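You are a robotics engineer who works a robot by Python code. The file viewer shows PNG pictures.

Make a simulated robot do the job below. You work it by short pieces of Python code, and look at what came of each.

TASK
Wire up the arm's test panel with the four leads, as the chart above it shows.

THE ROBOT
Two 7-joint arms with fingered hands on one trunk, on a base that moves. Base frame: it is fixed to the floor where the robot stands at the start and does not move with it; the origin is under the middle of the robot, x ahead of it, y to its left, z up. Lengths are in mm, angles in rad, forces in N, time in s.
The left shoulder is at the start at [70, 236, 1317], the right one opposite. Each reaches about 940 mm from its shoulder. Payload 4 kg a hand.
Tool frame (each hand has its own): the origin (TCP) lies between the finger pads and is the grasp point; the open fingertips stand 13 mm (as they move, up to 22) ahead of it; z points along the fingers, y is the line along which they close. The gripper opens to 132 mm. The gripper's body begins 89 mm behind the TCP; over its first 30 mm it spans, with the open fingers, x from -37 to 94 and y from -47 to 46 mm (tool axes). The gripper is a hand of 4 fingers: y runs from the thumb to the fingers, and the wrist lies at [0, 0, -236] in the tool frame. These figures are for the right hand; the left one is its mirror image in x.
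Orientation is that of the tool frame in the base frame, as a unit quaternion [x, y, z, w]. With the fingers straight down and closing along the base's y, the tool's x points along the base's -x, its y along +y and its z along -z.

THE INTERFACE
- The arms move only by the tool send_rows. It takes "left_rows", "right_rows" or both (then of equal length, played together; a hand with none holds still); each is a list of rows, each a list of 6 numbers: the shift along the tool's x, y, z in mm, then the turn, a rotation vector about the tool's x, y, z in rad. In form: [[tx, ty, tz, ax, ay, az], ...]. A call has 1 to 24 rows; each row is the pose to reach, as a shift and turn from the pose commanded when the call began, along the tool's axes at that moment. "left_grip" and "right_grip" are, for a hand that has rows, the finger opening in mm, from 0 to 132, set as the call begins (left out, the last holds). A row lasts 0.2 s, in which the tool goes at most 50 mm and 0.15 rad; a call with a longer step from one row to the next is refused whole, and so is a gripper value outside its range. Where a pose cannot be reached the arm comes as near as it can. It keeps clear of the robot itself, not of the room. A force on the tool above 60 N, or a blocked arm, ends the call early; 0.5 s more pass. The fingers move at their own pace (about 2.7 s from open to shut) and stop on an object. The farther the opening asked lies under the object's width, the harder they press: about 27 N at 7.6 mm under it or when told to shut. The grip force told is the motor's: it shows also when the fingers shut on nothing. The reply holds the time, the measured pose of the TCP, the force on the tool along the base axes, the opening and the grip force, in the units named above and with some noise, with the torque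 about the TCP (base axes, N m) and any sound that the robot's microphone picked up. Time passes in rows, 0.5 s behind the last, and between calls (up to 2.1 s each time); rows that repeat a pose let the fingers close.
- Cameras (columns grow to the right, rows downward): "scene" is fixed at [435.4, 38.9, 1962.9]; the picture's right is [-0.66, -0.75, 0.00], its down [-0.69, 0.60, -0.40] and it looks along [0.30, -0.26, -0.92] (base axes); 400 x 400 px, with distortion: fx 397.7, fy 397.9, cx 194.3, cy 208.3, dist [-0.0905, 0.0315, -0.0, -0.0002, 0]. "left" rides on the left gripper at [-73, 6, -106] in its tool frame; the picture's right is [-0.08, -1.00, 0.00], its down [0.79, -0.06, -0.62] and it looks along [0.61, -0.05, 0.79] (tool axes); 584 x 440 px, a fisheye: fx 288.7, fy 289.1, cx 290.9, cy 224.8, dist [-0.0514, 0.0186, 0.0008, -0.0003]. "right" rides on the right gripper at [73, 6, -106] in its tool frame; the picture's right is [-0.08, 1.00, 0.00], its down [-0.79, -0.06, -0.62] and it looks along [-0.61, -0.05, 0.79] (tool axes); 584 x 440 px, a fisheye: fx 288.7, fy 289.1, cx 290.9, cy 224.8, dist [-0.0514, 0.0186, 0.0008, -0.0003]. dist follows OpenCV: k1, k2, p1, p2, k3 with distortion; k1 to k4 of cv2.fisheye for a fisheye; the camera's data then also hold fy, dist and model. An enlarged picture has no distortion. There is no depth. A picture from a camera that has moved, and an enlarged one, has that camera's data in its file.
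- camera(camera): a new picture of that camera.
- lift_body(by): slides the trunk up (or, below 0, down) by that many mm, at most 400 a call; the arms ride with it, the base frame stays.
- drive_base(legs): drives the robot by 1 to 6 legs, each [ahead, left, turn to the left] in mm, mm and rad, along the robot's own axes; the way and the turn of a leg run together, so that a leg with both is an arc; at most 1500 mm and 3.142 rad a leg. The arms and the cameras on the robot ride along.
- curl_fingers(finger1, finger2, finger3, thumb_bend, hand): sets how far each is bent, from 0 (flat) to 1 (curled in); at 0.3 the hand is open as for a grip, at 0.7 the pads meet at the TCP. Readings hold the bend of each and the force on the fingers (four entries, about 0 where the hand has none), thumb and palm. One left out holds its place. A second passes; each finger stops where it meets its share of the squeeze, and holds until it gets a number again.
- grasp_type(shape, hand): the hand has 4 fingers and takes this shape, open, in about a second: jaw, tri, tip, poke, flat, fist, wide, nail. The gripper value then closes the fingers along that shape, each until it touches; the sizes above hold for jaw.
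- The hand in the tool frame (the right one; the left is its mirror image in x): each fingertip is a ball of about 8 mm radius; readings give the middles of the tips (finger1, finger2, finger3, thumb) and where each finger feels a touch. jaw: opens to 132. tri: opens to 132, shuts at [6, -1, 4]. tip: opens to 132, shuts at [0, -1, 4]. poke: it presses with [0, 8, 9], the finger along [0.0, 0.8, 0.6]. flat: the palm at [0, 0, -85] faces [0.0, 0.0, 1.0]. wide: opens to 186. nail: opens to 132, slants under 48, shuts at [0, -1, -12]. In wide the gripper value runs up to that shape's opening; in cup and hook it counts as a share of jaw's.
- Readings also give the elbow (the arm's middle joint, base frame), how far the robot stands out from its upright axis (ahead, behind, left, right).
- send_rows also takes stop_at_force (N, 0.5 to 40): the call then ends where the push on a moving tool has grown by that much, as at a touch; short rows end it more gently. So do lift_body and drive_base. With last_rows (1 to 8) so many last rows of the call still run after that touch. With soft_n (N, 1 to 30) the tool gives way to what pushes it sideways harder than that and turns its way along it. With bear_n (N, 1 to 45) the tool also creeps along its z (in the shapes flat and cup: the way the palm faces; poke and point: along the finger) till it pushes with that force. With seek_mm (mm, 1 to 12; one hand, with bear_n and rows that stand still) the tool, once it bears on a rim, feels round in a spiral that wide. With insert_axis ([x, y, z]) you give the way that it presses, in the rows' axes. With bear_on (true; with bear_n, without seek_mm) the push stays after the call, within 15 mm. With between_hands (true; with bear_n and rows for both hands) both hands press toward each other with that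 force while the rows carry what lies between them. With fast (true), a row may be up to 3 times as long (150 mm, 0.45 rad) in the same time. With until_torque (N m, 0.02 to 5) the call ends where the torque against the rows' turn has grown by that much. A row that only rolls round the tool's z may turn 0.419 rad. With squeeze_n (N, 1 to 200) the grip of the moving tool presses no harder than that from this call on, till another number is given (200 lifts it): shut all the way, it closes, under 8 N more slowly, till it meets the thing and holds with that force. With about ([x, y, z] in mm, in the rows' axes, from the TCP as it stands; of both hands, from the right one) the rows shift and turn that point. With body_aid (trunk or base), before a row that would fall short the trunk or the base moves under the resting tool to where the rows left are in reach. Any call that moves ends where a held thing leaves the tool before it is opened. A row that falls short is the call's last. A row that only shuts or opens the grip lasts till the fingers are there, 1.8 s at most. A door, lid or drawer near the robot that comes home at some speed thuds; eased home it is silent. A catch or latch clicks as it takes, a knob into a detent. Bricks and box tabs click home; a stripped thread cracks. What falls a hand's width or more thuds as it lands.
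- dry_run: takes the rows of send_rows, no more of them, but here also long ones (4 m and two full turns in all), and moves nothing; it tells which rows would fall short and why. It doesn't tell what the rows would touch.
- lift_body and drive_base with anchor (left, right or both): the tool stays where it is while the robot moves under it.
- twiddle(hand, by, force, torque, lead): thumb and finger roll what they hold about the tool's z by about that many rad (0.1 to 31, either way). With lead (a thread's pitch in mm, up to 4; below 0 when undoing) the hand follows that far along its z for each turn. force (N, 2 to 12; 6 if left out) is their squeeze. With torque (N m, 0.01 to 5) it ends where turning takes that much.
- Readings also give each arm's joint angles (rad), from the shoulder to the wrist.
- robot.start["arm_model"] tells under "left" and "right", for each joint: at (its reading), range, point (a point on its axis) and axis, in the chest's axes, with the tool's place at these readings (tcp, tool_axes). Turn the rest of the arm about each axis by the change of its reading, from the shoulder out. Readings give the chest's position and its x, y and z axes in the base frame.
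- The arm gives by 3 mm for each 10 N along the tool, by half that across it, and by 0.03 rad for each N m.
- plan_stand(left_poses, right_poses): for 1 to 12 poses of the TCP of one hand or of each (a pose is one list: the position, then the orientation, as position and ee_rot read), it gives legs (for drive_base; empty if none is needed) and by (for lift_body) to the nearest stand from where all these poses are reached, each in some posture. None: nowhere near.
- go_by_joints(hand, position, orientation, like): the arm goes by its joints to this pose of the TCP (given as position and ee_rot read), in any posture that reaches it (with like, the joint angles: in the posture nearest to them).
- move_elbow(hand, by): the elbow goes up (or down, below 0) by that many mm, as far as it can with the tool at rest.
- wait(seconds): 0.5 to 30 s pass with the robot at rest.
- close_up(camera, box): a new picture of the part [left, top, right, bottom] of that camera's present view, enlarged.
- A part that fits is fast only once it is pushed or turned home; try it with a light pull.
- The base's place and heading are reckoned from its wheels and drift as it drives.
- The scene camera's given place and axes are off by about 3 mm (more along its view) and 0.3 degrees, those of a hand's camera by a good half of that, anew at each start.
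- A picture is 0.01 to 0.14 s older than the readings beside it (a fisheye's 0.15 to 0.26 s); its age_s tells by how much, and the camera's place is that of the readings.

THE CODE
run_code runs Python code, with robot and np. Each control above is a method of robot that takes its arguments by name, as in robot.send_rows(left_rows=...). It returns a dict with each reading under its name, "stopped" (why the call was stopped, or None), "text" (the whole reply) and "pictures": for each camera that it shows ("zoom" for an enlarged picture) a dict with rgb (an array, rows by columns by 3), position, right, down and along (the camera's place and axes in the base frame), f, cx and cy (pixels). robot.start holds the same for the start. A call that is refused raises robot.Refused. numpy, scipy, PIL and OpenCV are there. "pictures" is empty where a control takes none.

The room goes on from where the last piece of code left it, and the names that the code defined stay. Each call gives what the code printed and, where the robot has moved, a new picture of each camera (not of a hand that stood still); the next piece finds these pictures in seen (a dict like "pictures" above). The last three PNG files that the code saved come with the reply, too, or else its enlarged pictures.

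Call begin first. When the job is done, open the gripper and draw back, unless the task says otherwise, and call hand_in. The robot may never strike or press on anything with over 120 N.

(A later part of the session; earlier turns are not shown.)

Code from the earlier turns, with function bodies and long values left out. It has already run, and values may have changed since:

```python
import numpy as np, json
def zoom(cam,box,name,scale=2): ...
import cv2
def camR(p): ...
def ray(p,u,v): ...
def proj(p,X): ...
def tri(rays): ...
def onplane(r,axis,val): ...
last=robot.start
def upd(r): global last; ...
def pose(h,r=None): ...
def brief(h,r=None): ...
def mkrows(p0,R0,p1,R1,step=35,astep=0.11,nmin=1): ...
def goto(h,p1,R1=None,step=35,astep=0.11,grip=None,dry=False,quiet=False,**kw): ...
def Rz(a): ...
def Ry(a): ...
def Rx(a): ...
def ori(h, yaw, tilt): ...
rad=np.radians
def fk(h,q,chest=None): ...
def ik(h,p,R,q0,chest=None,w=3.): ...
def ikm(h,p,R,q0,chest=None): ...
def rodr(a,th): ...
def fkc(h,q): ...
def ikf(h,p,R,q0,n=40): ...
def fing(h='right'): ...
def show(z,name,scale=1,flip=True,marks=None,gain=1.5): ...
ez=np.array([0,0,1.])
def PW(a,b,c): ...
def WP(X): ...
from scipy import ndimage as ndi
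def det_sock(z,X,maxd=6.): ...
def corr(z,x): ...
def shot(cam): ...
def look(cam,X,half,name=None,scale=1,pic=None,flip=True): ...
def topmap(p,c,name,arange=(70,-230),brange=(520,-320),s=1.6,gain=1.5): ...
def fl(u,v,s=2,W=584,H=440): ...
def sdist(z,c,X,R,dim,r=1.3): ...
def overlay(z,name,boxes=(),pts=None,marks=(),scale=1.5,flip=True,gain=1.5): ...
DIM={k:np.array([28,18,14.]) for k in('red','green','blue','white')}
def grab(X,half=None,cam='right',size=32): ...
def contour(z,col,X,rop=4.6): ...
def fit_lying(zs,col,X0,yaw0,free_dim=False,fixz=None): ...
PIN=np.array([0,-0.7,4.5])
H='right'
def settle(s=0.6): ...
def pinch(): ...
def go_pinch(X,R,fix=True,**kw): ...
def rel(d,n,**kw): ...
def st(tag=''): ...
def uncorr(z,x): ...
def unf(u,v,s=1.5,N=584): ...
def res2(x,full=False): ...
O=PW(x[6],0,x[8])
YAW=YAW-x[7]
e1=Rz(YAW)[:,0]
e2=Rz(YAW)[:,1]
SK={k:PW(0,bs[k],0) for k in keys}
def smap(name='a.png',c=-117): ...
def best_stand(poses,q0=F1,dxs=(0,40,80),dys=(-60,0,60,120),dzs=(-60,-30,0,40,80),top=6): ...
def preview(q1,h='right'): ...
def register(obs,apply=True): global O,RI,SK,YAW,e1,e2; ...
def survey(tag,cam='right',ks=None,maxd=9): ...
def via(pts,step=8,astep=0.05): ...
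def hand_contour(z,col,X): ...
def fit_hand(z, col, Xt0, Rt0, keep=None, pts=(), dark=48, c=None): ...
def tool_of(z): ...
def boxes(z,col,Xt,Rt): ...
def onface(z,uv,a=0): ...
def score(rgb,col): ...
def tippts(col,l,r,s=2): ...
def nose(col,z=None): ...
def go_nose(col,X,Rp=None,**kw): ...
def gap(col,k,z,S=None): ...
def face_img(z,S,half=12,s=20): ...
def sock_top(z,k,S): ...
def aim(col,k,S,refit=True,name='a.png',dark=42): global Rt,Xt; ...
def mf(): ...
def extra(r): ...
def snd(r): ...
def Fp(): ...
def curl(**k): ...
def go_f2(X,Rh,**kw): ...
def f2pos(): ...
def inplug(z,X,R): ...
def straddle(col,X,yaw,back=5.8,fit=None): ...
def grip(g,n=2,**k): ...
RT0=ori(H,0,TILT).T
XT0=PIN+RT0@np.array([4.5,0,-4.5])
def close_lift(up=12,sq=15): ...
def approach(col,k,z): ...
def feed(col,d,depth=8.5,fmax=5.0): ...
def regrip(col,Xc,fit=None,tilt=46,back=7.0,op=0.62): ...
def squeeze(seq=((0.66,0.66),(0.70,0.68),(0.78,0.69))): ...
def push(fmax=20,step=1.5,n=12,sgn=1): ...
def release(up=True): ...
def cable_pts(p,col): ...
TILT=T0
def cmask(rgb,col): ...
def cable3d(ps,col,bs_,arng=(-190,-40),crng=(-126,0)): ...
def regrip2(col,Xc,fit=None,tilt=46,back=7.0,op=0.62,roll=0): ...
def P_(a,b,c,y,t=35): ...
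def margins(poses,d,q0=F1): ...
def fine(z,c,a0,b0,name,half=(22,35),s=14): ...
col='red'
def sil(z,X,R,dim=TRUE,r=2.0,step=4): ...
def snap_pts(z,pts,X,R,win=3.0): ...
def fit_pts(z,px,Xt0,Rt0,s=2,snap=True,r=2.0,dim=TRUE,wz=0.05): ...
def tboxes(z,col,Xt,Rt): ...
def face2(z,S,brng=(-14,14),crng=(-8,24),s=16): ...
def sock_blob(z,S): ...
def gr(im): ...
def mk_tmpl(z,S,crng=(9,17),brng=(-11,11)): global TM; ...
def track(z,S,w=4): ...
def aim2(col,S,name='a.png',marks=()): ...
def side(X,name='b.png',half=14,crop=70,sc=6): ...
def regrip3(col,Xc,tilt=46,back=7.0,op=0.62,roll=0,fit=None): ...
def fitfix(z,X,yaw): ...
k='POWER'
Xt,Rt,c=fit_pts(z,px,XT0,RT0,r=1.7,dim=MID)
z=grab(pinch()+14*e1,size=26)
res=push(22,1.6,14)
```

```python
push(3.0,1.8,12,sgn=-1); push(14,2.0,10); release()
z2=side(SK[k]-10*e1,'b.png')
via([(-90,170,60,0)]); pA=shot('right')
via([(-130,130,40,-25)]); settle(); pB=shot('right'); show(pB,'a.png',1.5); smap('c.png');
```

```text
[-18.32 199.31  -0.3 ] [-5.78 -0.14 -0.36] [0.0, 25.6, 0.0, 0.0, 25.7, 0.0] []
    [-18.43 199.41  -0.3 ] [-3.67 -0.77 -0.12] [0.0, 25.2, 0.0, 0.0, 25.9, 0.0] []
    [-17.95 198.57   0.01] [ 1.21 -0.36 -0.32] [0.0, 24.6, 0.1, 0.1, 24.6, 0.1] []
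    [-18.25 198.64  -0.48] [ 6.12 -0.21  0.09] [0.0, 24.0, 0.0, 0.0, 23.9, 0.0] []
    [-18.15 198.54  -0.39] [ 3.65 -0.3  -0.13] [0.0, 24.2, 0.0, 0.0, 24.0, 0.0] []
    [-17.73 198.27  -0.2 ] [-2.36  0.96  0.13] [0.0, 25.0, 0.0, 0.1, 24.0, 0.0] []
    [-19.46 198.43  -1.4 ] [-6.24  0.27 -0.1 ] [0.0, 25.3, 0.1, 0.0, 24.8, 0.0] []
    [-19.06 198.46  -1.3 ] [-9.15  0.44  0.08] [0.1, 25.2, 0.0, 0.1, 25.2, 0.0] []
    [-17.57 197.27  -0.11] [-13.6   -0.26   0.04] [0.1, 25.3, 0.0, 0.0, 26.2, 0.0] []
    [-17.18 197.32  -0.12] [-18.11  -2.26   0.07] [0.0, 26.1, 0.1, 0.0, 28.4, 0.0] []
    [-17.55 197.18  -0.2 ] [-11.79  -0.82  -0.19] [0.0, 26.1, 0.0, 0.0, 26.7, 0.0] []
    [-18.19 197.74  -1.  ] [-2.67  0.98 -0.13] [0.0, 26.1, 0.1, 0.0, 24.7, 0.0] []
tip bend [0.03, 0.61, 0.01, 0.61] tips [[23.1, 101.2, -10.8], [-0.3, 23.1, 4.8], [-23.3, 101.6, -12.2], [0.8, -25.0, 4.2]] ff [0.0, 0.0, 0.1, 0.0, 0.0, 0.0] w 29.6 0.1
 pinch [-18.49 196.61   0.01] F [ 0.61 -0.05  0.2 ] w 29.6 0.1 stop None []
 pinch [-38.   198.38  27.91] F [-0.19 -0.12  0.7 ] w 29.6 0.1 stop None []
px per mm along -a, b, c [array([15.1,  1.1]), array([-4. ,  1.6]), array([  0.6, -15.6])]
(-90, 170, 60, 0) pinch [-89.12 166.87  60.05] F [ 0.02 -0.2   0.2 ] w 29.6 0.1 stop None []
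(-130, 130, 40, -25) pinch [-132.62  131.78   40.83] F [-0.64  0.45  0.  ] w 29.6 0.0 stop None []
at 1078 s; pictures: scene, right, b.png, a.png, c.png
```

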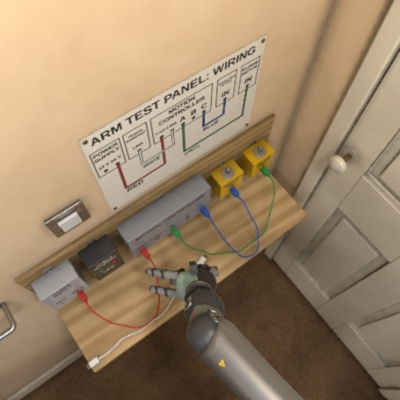

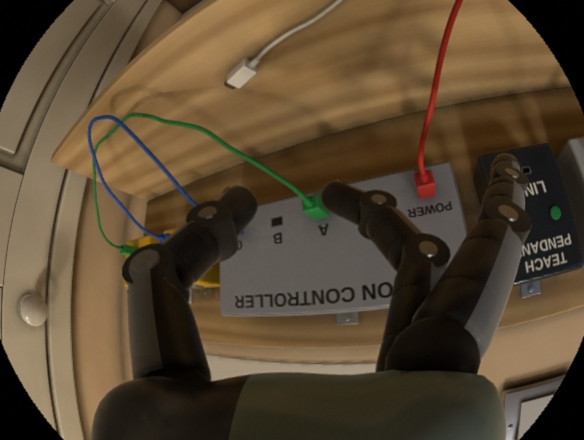

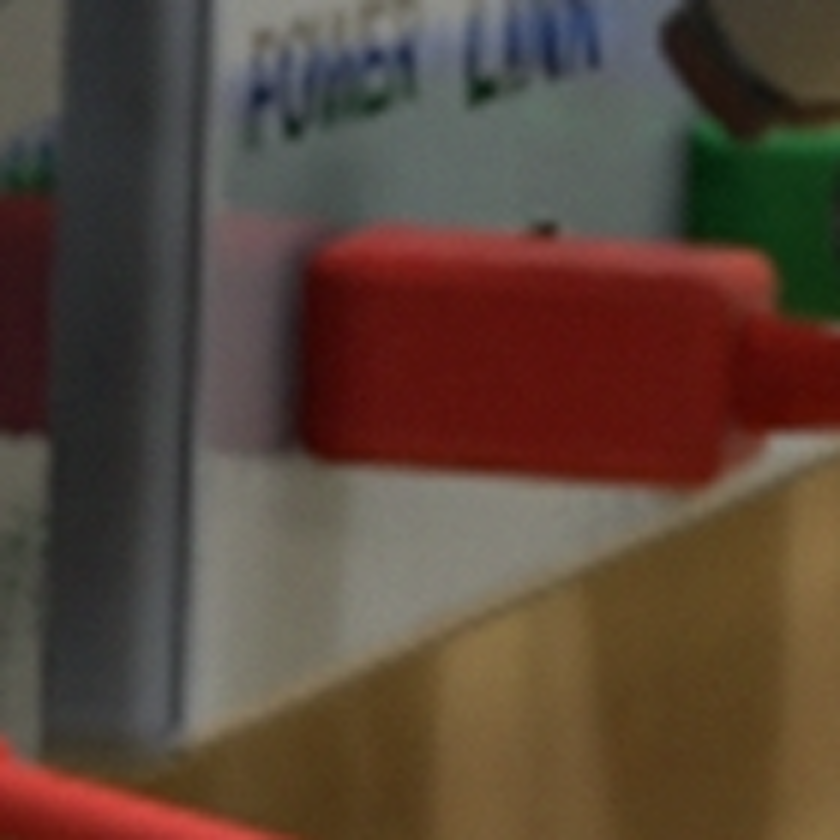

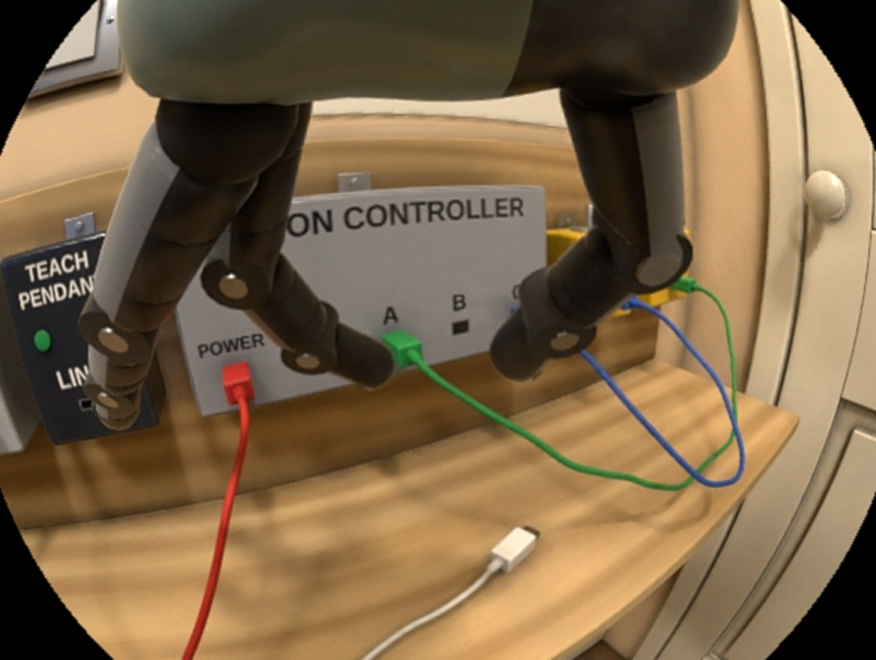

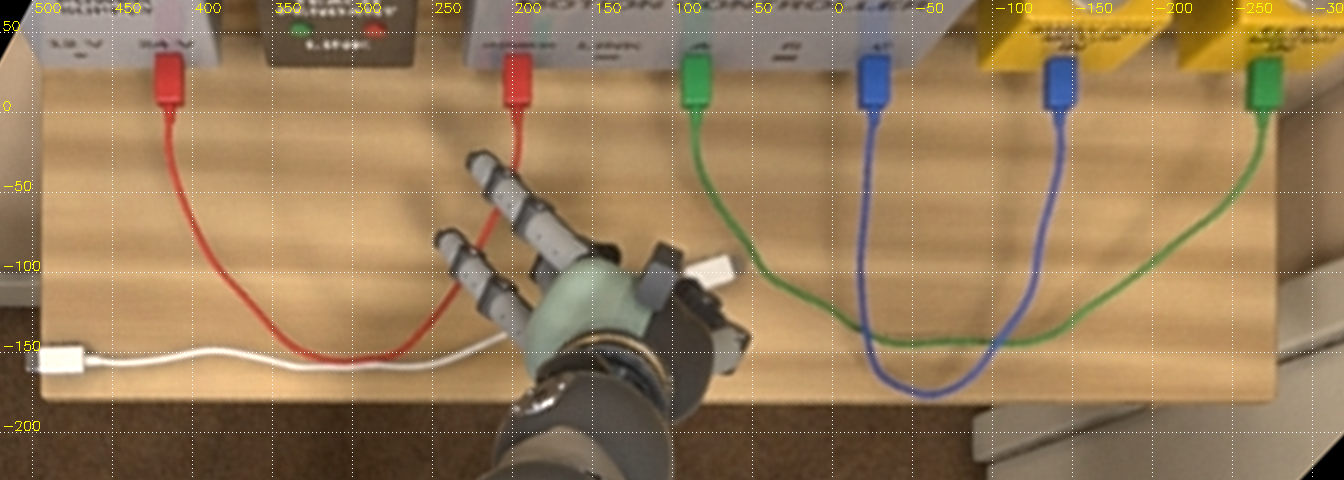

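```python
zS=robot.close_up(camera='scene',box=[50,160,320,400])['pictures']['zoom']
zL=look('left',PW(-110,220,-50),60,'b.png',1.5)
def dmap(p,col):
    m=cmask(cv2.GaussianBlur(p['rgb'],(0,0),0.6),col) if col!='red' else (score(p['rgb'],'red')>-0.02)
    return cv2.GaussianBlur((ndi.distance_transform_edt(~m)-0.5*ndi.distance_transform_edt(m)).astype(np.float32),(0,0),0.7)
def trace(ps,col,start,dirn,n,step=10,cap=4):
    ds=[dmap(p,col) for p in ps]; P=[np.array(start,float)]; d=np.array(dirn,float)
    rs=np.random.RandomState(0)
    for i in range(n):
        D_=d+rs.uniform(-0.45,0.45,(1500,3)); D_/=np.linalg.norm(D_,axis=1)[:,None]
        s=0
        for L in (step,2*step):
            Q=P[-1]+L*D_; X=O+Q[:,:1]*e1+Q[:,1:2]*e2+Q[:,2:]*ez
            for p,dm in zip(ps,ds):
                uv=proj(p,X); dist=np.linalg.norm(X-p['position'],axis=1)
                s=s+np.minimum(ndi.map_coordinates(dm,[uv[:,1],uv[:,0]],order=1,mode='constant',cval=99)*dist/p['f'],cap)
        s=s+3*np.linalg.norm(D_-d,axis=1)
        d=D_[np.argmin(s)]; P.append(P[-1]+step*d)
    return np.array(P)
GC=trace([zS,zL,pA,pB],'green',(-38,98,0),(-1,0,-0.05),20); RC=trace([zS,zL,pA,pB],'red',(-38,198,0),(-1,0,-0.05),36)
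print(np.round(GC[::2]).tolist()); print(np.round(RC[::2]).tolist())
W=lambda Q: O+Q[:,:1]*e1+Q[:,1:2]*e2+Q[:,2:]*ez
show(pB,'a.png',1.5,marks=list(W(GC))+list(W(RC))); show(zL,'b.png',1.5,marks=list(W(GC))+list(W(RC)))
col='white'; X0=PW(-97,73,-118); z=look('right',X0,30,pic=pB); fine(z,-118,-97,73,'c.png',half=(25,35))
```

```text
[[-38.0, 98.0, 0.0], [-58.0, 99.0, -1.0], [-75.0, 92.0, -8.0], [-89.0, 81.0, -17.0], [-100.0, 69.0, -28.0], [-112.0, 57.0, -39.0], [-120.0, 42.0, -49.0], [-126.0, 25.0, -58.0], [-133.0, 9.0, -67.0], [-140.0, -8.0, -76.0], [-145.0, -25.0, -84.0]]
[[-38.0, 198.0, 0.0], [-58.0, 197.0, -1.0], [-76.0, 201.0, -6.0], [-93.0, 209.0, -15.0], [-109.0, 218.0, -24.0], [-124.0, 227.0, -33.0], [-138.0, 238.0, -42.0], [-151.0, 250.0, -51.0], [-159.0, 267.0, -56.0], [-163.0, 286.0, -58.0], [-164.0, 306.0, -57.0], [-154.0, 323.0, -54.0], [-142.0, 337.0, -46.0], [-129.0, 349.0, -38.0], [-116.0, 362.0, -29.0], [-101.0, 372.0, -20.0], [-84.0, 380.0, -12.0], [-67.0, 385.0, -5.0], [-48.0, 386.0, 1.0]]
at 1078 s; pictures: a.png, b.png, c.png
```

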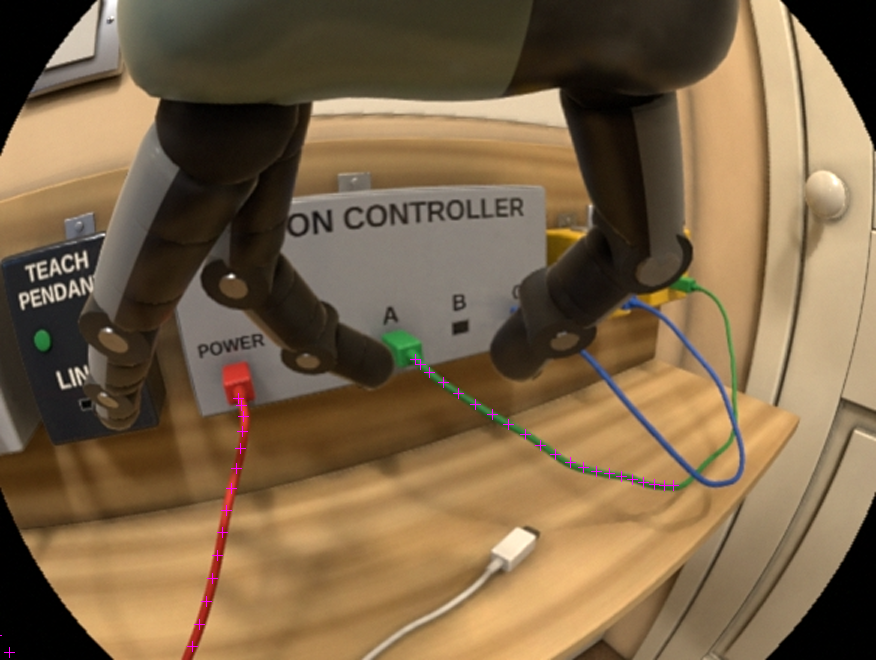

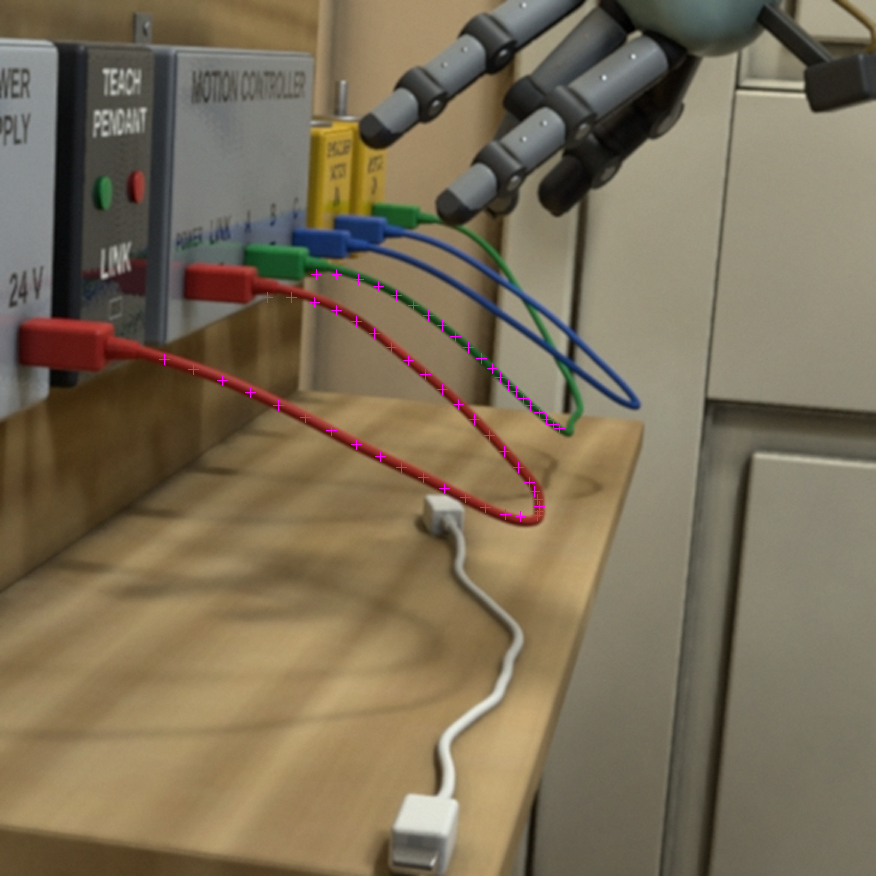

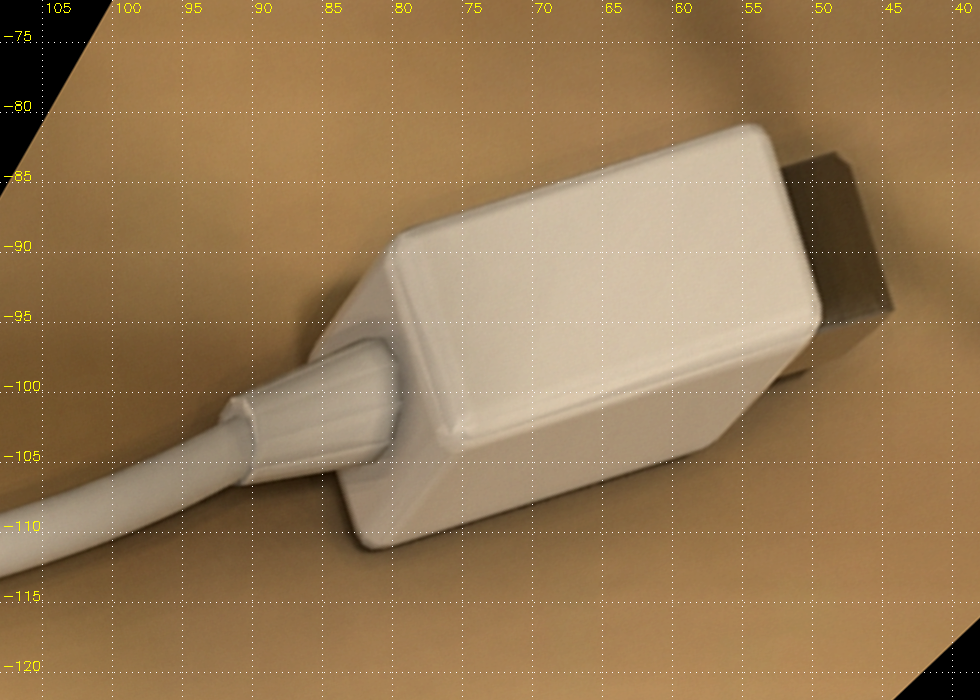

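```python
def seg(a,b,r,n=5): return [np.r_[np.array(a,float)+(np.array(b,float)-a)*t,r] for t in np.linspace(0,1,n)]
HM=[]
HM+=seg((0,20,5),(0,46,-12),9,3)+seg((0,46,-12),(0,60,-45),11,4)+seg((0,60,-45),(0,35,-88),12,4)
for x in (23,-23): HM+=seg((x,103,-13),(x,35,-88),11,9)
HM+=seg((0,-21,4),(0,-37,-25),10,3)+seg((0,-37,-25),(0,-58,-55),12,4)+seg((0,-58,-55),(0,-30,-90),13,4)
for x in (-12,12):
    for y in (-18,18): HM+=[np.r_[x,y,-112,29]]
HM+=seg((0,0,-140),(0,0,-250),32,6)+seg((78,6,-115),(40,6,-128),12,4)+[np.r_[78,6,-115,17],np.r_[-45,0,-140,18]]
HM=np.array(HM)
def hand_pts(a,b,c,y,t=35):
    R=ori(H,rad(y),rad(t)); return np.array([a,b,c])+(HM[:,:3]-PIN)@R.T
def dens(P,n=4): return np.vstack([P[:-1]+(P[1:]-P[:-1])*k/n for k in range(n)])
BC=np.array([(-38,-2,0),(-80,-2,-8),(-130,-3,-32),(-170,-10,-55),(-195,-40,-65)],float)
def obst():
    return np.vstack([np.c_[dens(Q),np.full(len(dens(Q)),2.)] for Q in CABS]+[np.array([[a,b,0,9.] for a in (-5,-14,-22) for b in PLUGS])])
CABS=[GC,RC,dens(BC,3)[np.argsort(np.tile(np.arange(4),3)+np.repeat(np.arange(3),4)/3)]]; PLUGS=[-2,98,198,393]; OB=obst()
def clear(q,ret=False):
    P=hand_pts(*q); D_=np.linalg.norm(P[:,None]-OB[None,:,:3],axis=2)-HM[:,3:4]-OB[None,:,3]
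    da=np.maximum(-P[:,0],0); dc=np.maximum(np.maximum(-21-P[:,2],P[:,2]-87),0); box=np.hypot(da,dc)-HM[:,3]
    m=min(D_.min(),box.min())
    if ret: i,j=np.unravel_index(D_.argmin(),D_.shape); return round(float(m),1),HM[i,:3].round().tolist(),OB[j,:3].round().tolist()
    return m
def pathclear(ws,n=8):
    ws=np.array(ws,float); return [min(clear(w0+(w1-w0)*t) for t in np.linspace(0,1,n)) for w0,w1 in zip(ws,ws[1:])]
print('pick',clear((-97,71,-113,-73.5),True),'hover',clear((-97,71,-100,-73.5),True))
ws=[(-133,132,41,-25),(-200,100,30,-55),(-200,85,-98,-70),(-140,80,-100,-73),(-97,71,-100,-73.5)]
print(np.round(pathclear(ws),1))
for w in ws: print(w,clear(w,True))
```

```text
pick (13.0, [-12.0, 18.0, -112.0], [-75.0, 92.0, -8.0]) hover (6.9, [-23.0, 35.0, -88.0], [-67.0, 96.0, -4.0])
[45.9 34.2 23.   6.9]
(-133, 132, 41, -25) (54.4, [23.0, 103.0, -13.0], [-97.0, 211.0, -17.0])
(-200, 100, 30, -55) (52.6, [23.0, 103.0, -13.0], [-93.0, 209.0, -15.0])
(-200, 85, -98, -70) (45.2, [-23.0, 86.0, -32.0], [-99.0, 70.0, -26.0])
(-140, 80, -100, -73) (23.0, [-23.0, 60.0, -60.0], [-82.0, 87.0, -12.0])
(-97, 71, -100, -73.5) (6.9, [-23.0, 35.0, -88.0], [-67.0, 96.0, -4.0])
at 1078 s; pictures: none, as the robot has not moved
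```

```python
ws=[(-200,100,30,-55),(-200,90,-96,-70),(-140,88,-98,-73),(-103,92,-101,-73.5),(-98,74,-103,-73.5)]
print(np.round(pathclear(ws),1))
ok=via(ws[:2],step=12,astep=0.06); grip(24); brief('right')
for a,b,c_,y in ws[2:4]:
    if not ok or last['stopped']: break
    go_pinch(PW(a,b,c_),ori(H,YAW+rad(y),TILT),step=5,astep=0.04,stop_at_force=3,fix=False); st()
X0=PW(-96,68,-118)
z=grab(X0); X,R,dim,cs=fit_lying([z],col,X0,YAW+rad(-73.5),fixz=X0[2])
overlay(z,'a.png',[(X,R,DIM[col])],cs[0],marks=[pinch()]); z2=look('left',PW(-100,150,-60),35,'b.png',1.5)
```

```text
[35.  19.8 -3.1 -3.1]
(-200, 100, 30, -55) pinch [-199.67  100.47   28.74] F [-0.21  0.08  0.3 ] w 29.6 0.1 stop None []
(-200, 90, -96, -70) pinch [-200.69   88.54  -94.95] F [-0.44 -0.74  0.9 ] w 29.6 0.0 stop None []
tip bend [0.0, 0.63, 0.02, 0.62] tips [[22.3, 103.1, -13.3], [1.0, 19.9, 4.7], [-23.2, 101.6, -10.8], [0.4, -21.7, 2.9]] ff [0.1, 0.0, 0.0, 0.1, 0.0, 0.1] w 23.8 0.1
right t 1083.4 p [566.8, -166.6, 853.6] F [-0.4, -0.1, 0.5] T [0.04, -0.02, 0.02] w 23.8 0.1 stop None elb [291.1, -69.9, 1260.1] q [-0.077, 2.122, -0.269, 2.105, -1.168, -0.288, 1.866]
 pinch [-138.42   89.57  -96.86] F [0.78 0.26 0.1 ] w 23.6 0.0 stop None []
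 pinch [-103.34   91.95 -103.06] F [-0.02  0.3   0.6 ] w 23.6 0.0 stop None []
white abc [ -97.42   67.83 -118.  ] yaw -72.4 dim [27.7 15.7 13.7] inl 0.75 off [-0.04 -1.  ]
at 1089 s; pictures: scene, right, a.png, b.png
```

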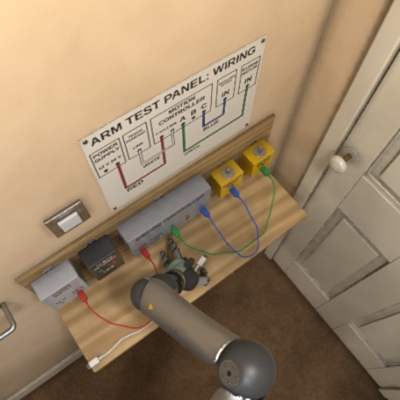

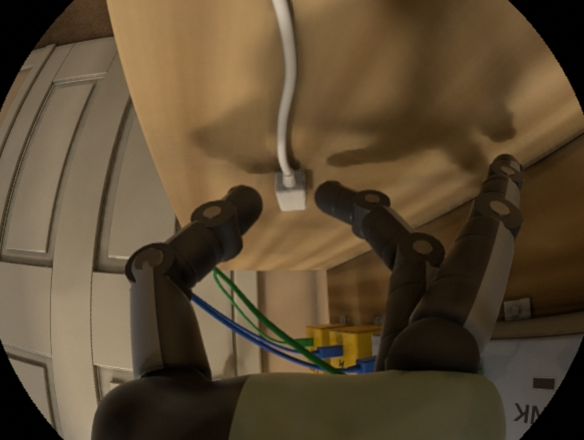

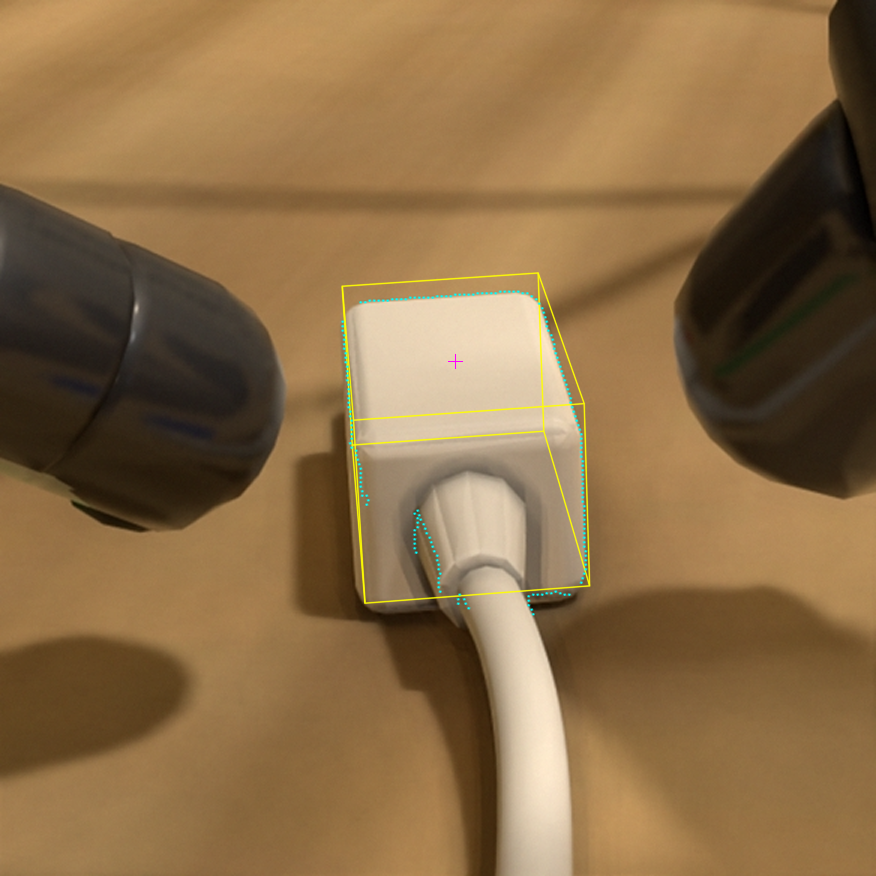

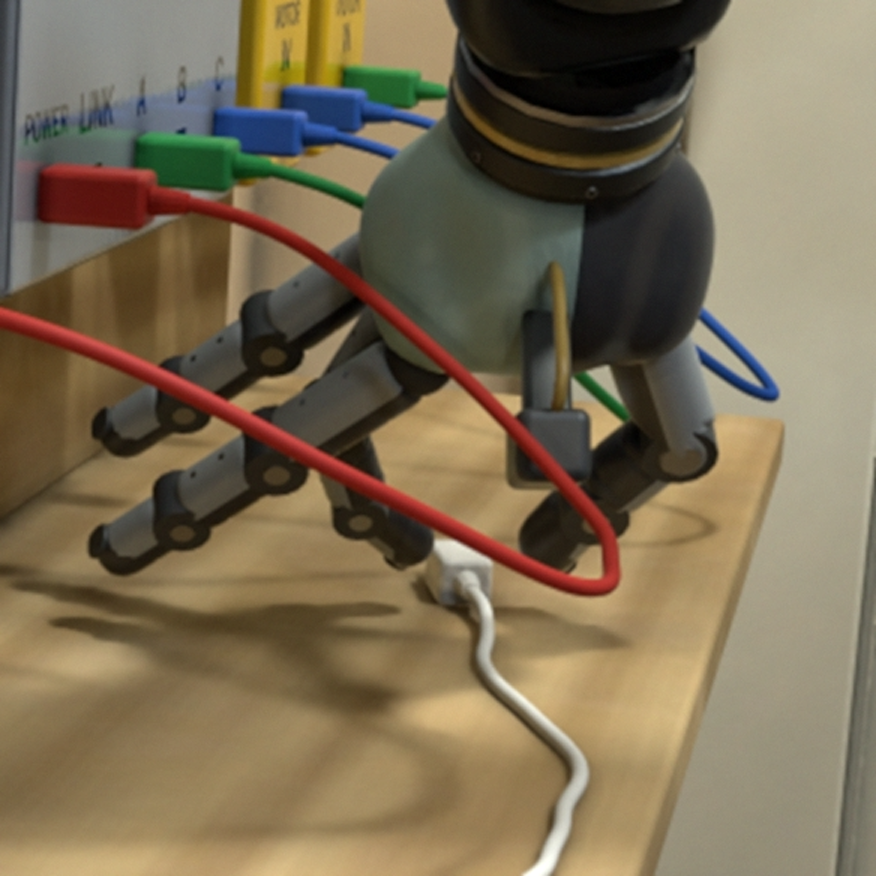

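```python
def fitw(z,X,yaw): return fit_lying([z],col,X,yaw)[:2]
X=PW(-97,68.3,-118); yaw=YAW+rad(-73)
X,R=straddle(col,X,yaw,back=3.5,fit=fitw)
fing(); z2=look('left',pinch()+[0,0,30],25,'b.png',1.5)
```

```text
pinch [ -98.2    71.79 -105.85] F [0.19 0.12 0.2 ] w 23.6 0.1 stop None []
white abc [ -97.84   68.13 -118.59] yaw -72.4 dim [27.7 15.7 13.7] inl 0.85 off [-0. -0.]
pinch in plug [-4.23  0.03 14.67]
touch pinch [ -96.79   70.39 -114.55] F [-0.08 -0.21  0.2 ] w 24.2 0.1 stop stopped in row 12 (right hand): the force on the tool changed by as much as was asked; the commanded pose now lies on the row's line, as far along as the tool got []
[None, None, None, [6.7, -24.1, 15.0]] [-0.22 -0.23  1.04]
white abc [ -97.03   67.72 -119.91] yaw -72.0 dim [27.7 15.7 13.7] inl 0.78 off [ 0. -0.]
pinch in plug [-3.35 -0.25  6.53]
tip bend [0.0, 0.63, 0.01, 0.63] tips [[23.5, 103.7, -12.1], [1.0, 19.9, 4.7], [-22.9, 101.2, -11.2], [0.0, -20.4, 4.3]] ff [0.1, 0.0, 0.0, 0.0, 1.0, 0.1] w 23.1 0.0
at 1097 s; pictures: scene, right, a.png, b.png
```

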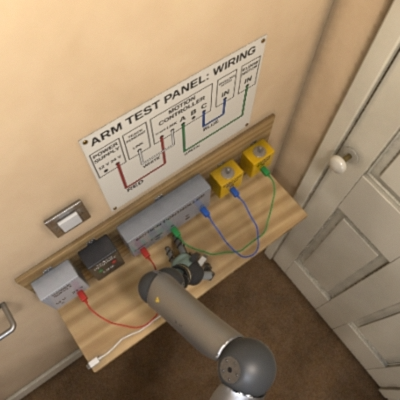

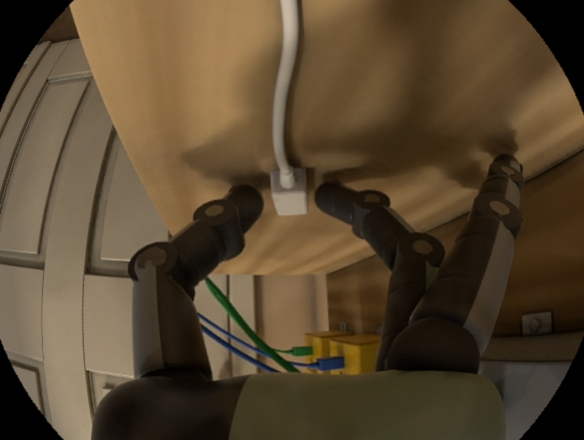

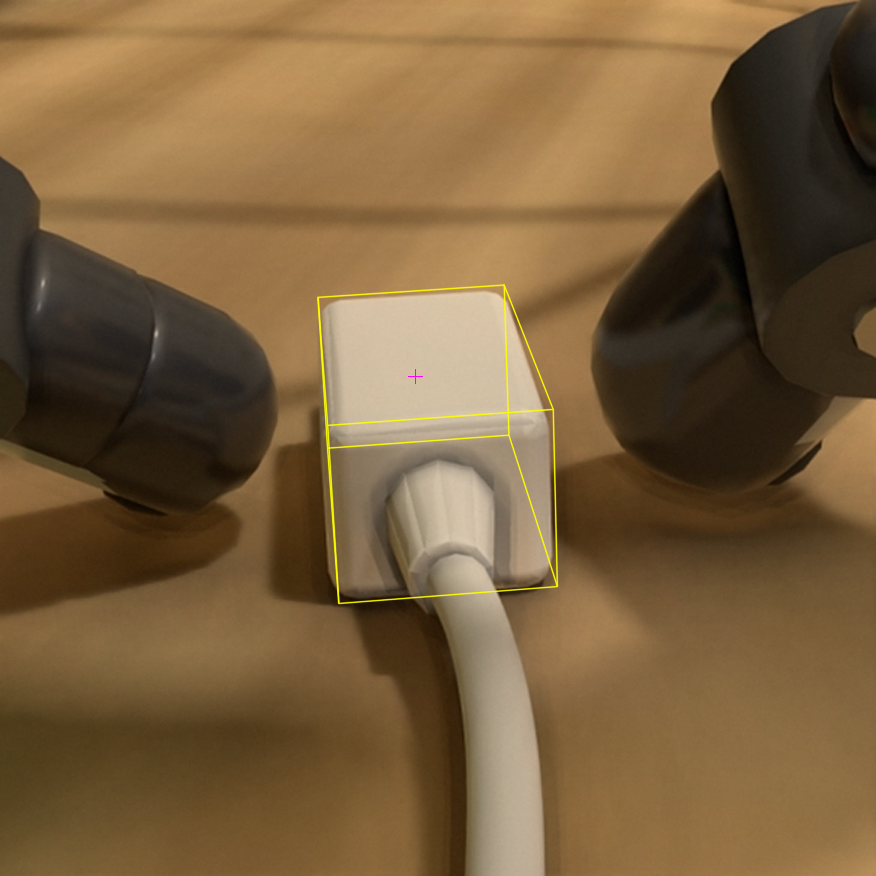

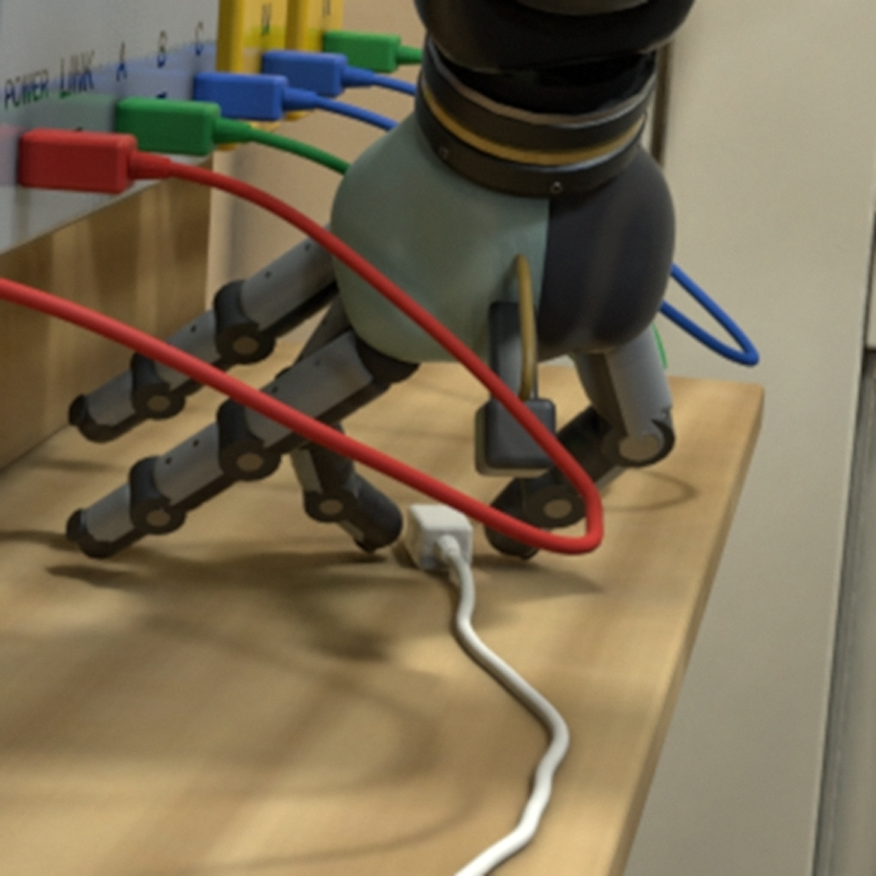

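```python
HM0=HM.copy()
HM=np.vstack([HM0,[np.r_[XT0+RT0[:,0]*s,9] for s in (-8,4,16)]])
for ws in ([(-97,71,-102,-73),(-150,66,-92,-62),(-158,68,-60,-48),(-155,72,-10,-42),(-130,90,35,-25),(-85,140,30,0),(-62,148,4,0)],
           [(-97,71,-102,-73),(-140,68,-90,-58),(-150,78,-60,-45),(-145,85,-10,-42),(-125,100,35,-25),(-85,145,30,0),(-62,148,4,0),(-23,148,4,0)]):
    print(np.round(pathclear(ws),1),[round(float(np.linalg.norm(np.array(w[:3])-[-151,471,-114]))) for w in ws])
    for w in ws: print('  ',w,clear(w,True))
```

```text
[ 8.  18.8 14.8 26.1 29.2  8.4] [404, 406, 407, 412, 410, 367, 355]
   (-97, 71, -102, -73) (8.0, [-23.0, 35.0, -88.0], [-67.0, 96.0, -4.0])
   (-150, 66, -92, -62) (20.4, [-23.0, 69.0, -50.0], [-85.0, 84.0, -15.0])
   (-158, 68, -60, -48) (18.8, [-14.0, -1.0, 20.0], [-122.0, 38.0, -52.0])
   (-155, 72, -10, -42) (26.1, [-14.0, -1.0, 20.0], [-112.0, 57.0, -39.0])
   (-130, 90, 35, -25) (41.1, [-14.0, -1.0, 20.0], [-82.0, 87.0, -12.0])
   (-85, 140, 30, 0) (33.2, [0.0, -21.0, 4.0], [-67.0, 96.0, -4.0])
   (-62, 148, 4, 0) (8.4, [0.0, 46.0, -12.0], [-65.0, 198.0, -3.0])
[ 8.  19.1 12.1 12.3 31.3  8.4 -6.5] [404, 404, 397, 400, 401, 362, 355, 367]
   (-97, 71, -102, -73) (8.0, [-23.0, 35.0, -88.0], [-67.0, 96.0, -4.0])
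   (-140, 68, -90, -58) (21.9, [-23.0, 60.0, -60.0], [-82.0, 87.0, -12.0])
   (-150, 78, -60, -45) (19.1, [-14.0, -1.0, 20.0], [-119.0, 44.0, -48.0])
   (-145, 85, -10, -42) (13.9, [23.0, 103.0, -13.0], [-85.0, 205.0, -10.0])
   (-125, 100, 35, -25) (38.2, [-14.0, -1.0, 20.0], [-78.0, 90.0, -10.0])
   (-85, 145, 30, 0) (35.9, [0.0, -21.0, 4.0], [-65.0, 97.0, -3.0])
   (-62, 148, 4, 0) (8.4, [0.0, 46.0, -12.0], [-65.0, 198.0, -3.0])
   (-23, 148, 4, 0) (-6.5, [0.0, 46.0, -12.0], [-22.0, 198.0, 0.0])
at 1097 s; pictures: none, as the robot has not moved
```

```python
ax=Rz(YAW+rad(-72.3))[:,0]
rel([0,0,0.8],2); rel(-2*ax,3); r=rel([0,0,-2.5],5,stop_at_force=2.0); settle(); st(); print(Fp())
z=close_lift(up=10); show(z,'a.png',1.5)
ok=via([(-150,66,-92,-62),(-158,68,-60,-48)],step=5,astep=0.04); fing()
z2=look('left',PW(-130,250,-70),45,'b.png',1.5); smap('c.png');
```

```text
pinch [ -98.87   73.94 -113.15] F [ 0.31 -0.18  2.4 ] w 22.2 0.0 stop None []
[-0.06 -0.04  1.88]
tip bend [0.11, 0.67, 0.15, 0.67] tips [[23.1, 90.5, -3.0], [-0.5, 14.0, 4.6], [-23.1, 88.7, -1.7], [0.2, -15.1, 2.7]] ff [3.8, 9.6, 0.1, 0.0, 9.6, 0.0] w 11.8 13.8
tip bend [0.13, 0.67, 0.19, 0.67] tips [[22.6, 89.2, -2.3], [0.5, 13.7, 4.7], [-23.4, 83.0, 1.7], [0.0, -13.5, 2.2]] ff [3.8, 13.6, 0.1, 0.0, 13.7, 0.0] w 11.1 15.0
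[0.52 1.01 3.7 ]
tip bend [0.18, 0.66, 0.19, 0.67] tips [[23.5, 84.8, 1.2], [-0.4, 13.4, 4.9], [-24.0, 83.9, 2.4], [-0.5, -14.3, 4.3]] ff [0.1, 6.6, 0.0, 0.0, 6.5, 0.0] w 10.6 6.4
lift pinch [ -97.25   73.57 -105.06] F [-0.18 -0.31  0.3 ] w 87.8 6.4 stop None []
fingers bend [0.17, 0.67, 0.12, 0.67] tips [[23.5, 84.8, 1.2], [-0.4, 13.4, 4.9], [-22.8, 91.5, -4.9], [-0.5, -14.3, 4.3]] ff [0.0, 6.8, 0.1, 0.0, 6.7, 0.0] w 87.8 6.4
[None, [0.4, 8.5, 5.0], None, [-0.2, -7.8, 4.1]]
(-150, 66, -92, -62) pinch [-150.84   65.46  -91.76] F [-0.67 -0.45  0.1 ] w 88.5 6.9 stop None []
(-158, 68, -60, -48) pinch [-159.59   67.44  -61.15] F [-0.24  0.48  0.4 ] w 88.4 7.0 stop None []
fingers bend [0.17, 0.67, 0.12, 0.67] tips [[22.8, 86.8, 0.2], [-0.4, 13.4, 4.9], [-22.8, 91.5, -4.9], [-0.5, -14.3, 4.3]] ff [0.0, 6.8, 0.1, 0.0, 6.8, 0.0] w 88.4 7.0
at 1111 s; pictures: scene, right, a.png, b.png, c.png
```

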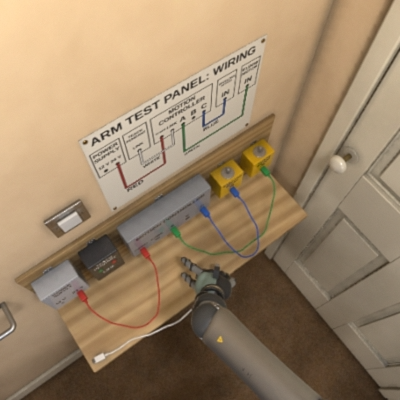

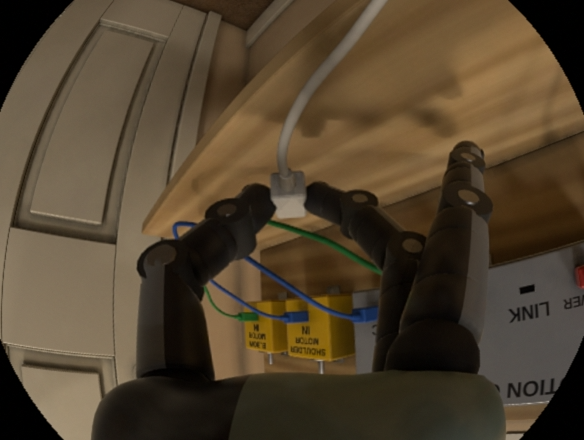

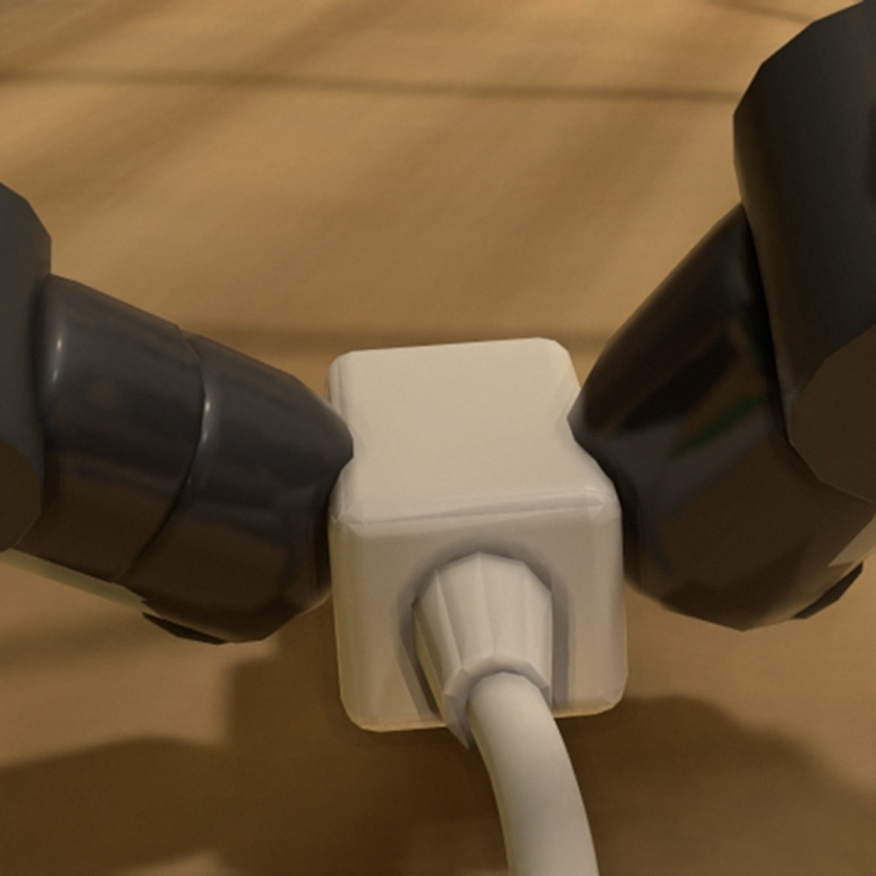

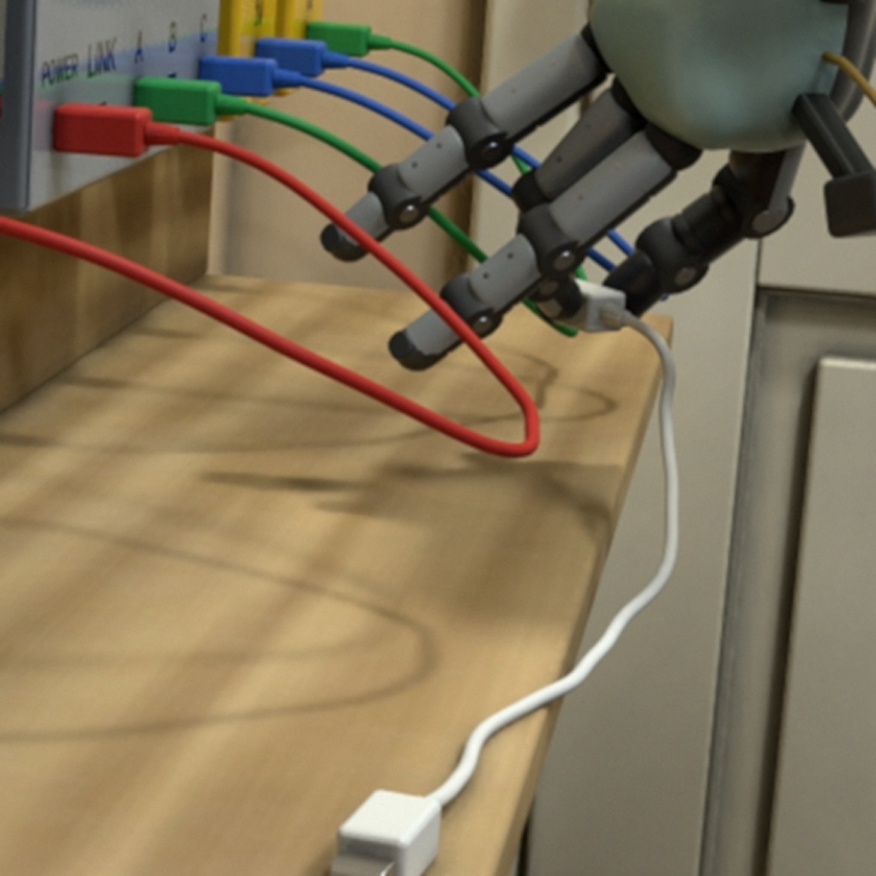

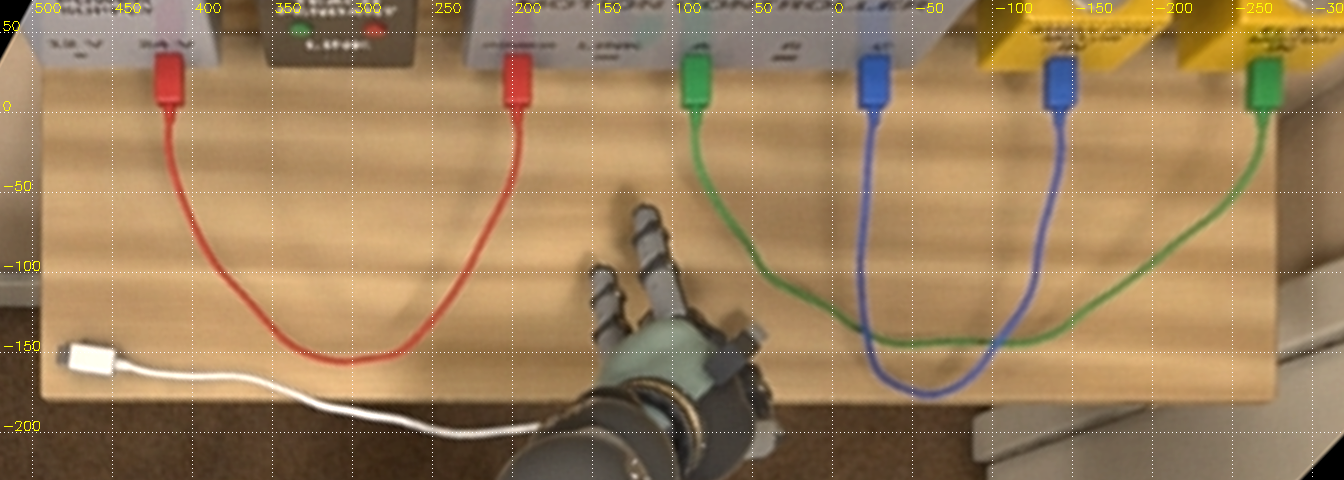

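```python
ws=[(-159,67,-61,-48),(-148,80,-10,-50),(-115,103,35,-40),(-80,135,30,-15),(-62,148,4,0)]
print(np.round(pathclear(ws),1))
ok=via(ws[1:3],step=6,astep=0.04); smap('a.png'); z2=look('left',PW(-130,250,-70),50,'b.png',1.5); fing()
```

```text
[14.  11.1 24.8  8.4]
(-148, 80, -10, -50) pinch [-145.98   80.42   -8.06] F [-0.71  0.14 -0.4 ] w 89.2 7.2 stop None []
(-115, 103, 35, -40) pinch [-115.74  102.55   35.75] F [-0.18 -0.31  0.6 ] w 89.4 6.5 stop None []
fingers bend [0.16, 0.67, 0.12, 0.67] tips [[22.8, 86.7, -0.2], [-0.4, 13.4, 4.9], [-22.8, 91.5, -4.9], [-0.5, -14.3, 4.3]] ff [0.1, 6.7, 0.0, 0.0, 6.8, 0.1] w 89.4 6.5
at 1115 s; pictures: scene, right, a.png, b.png
```

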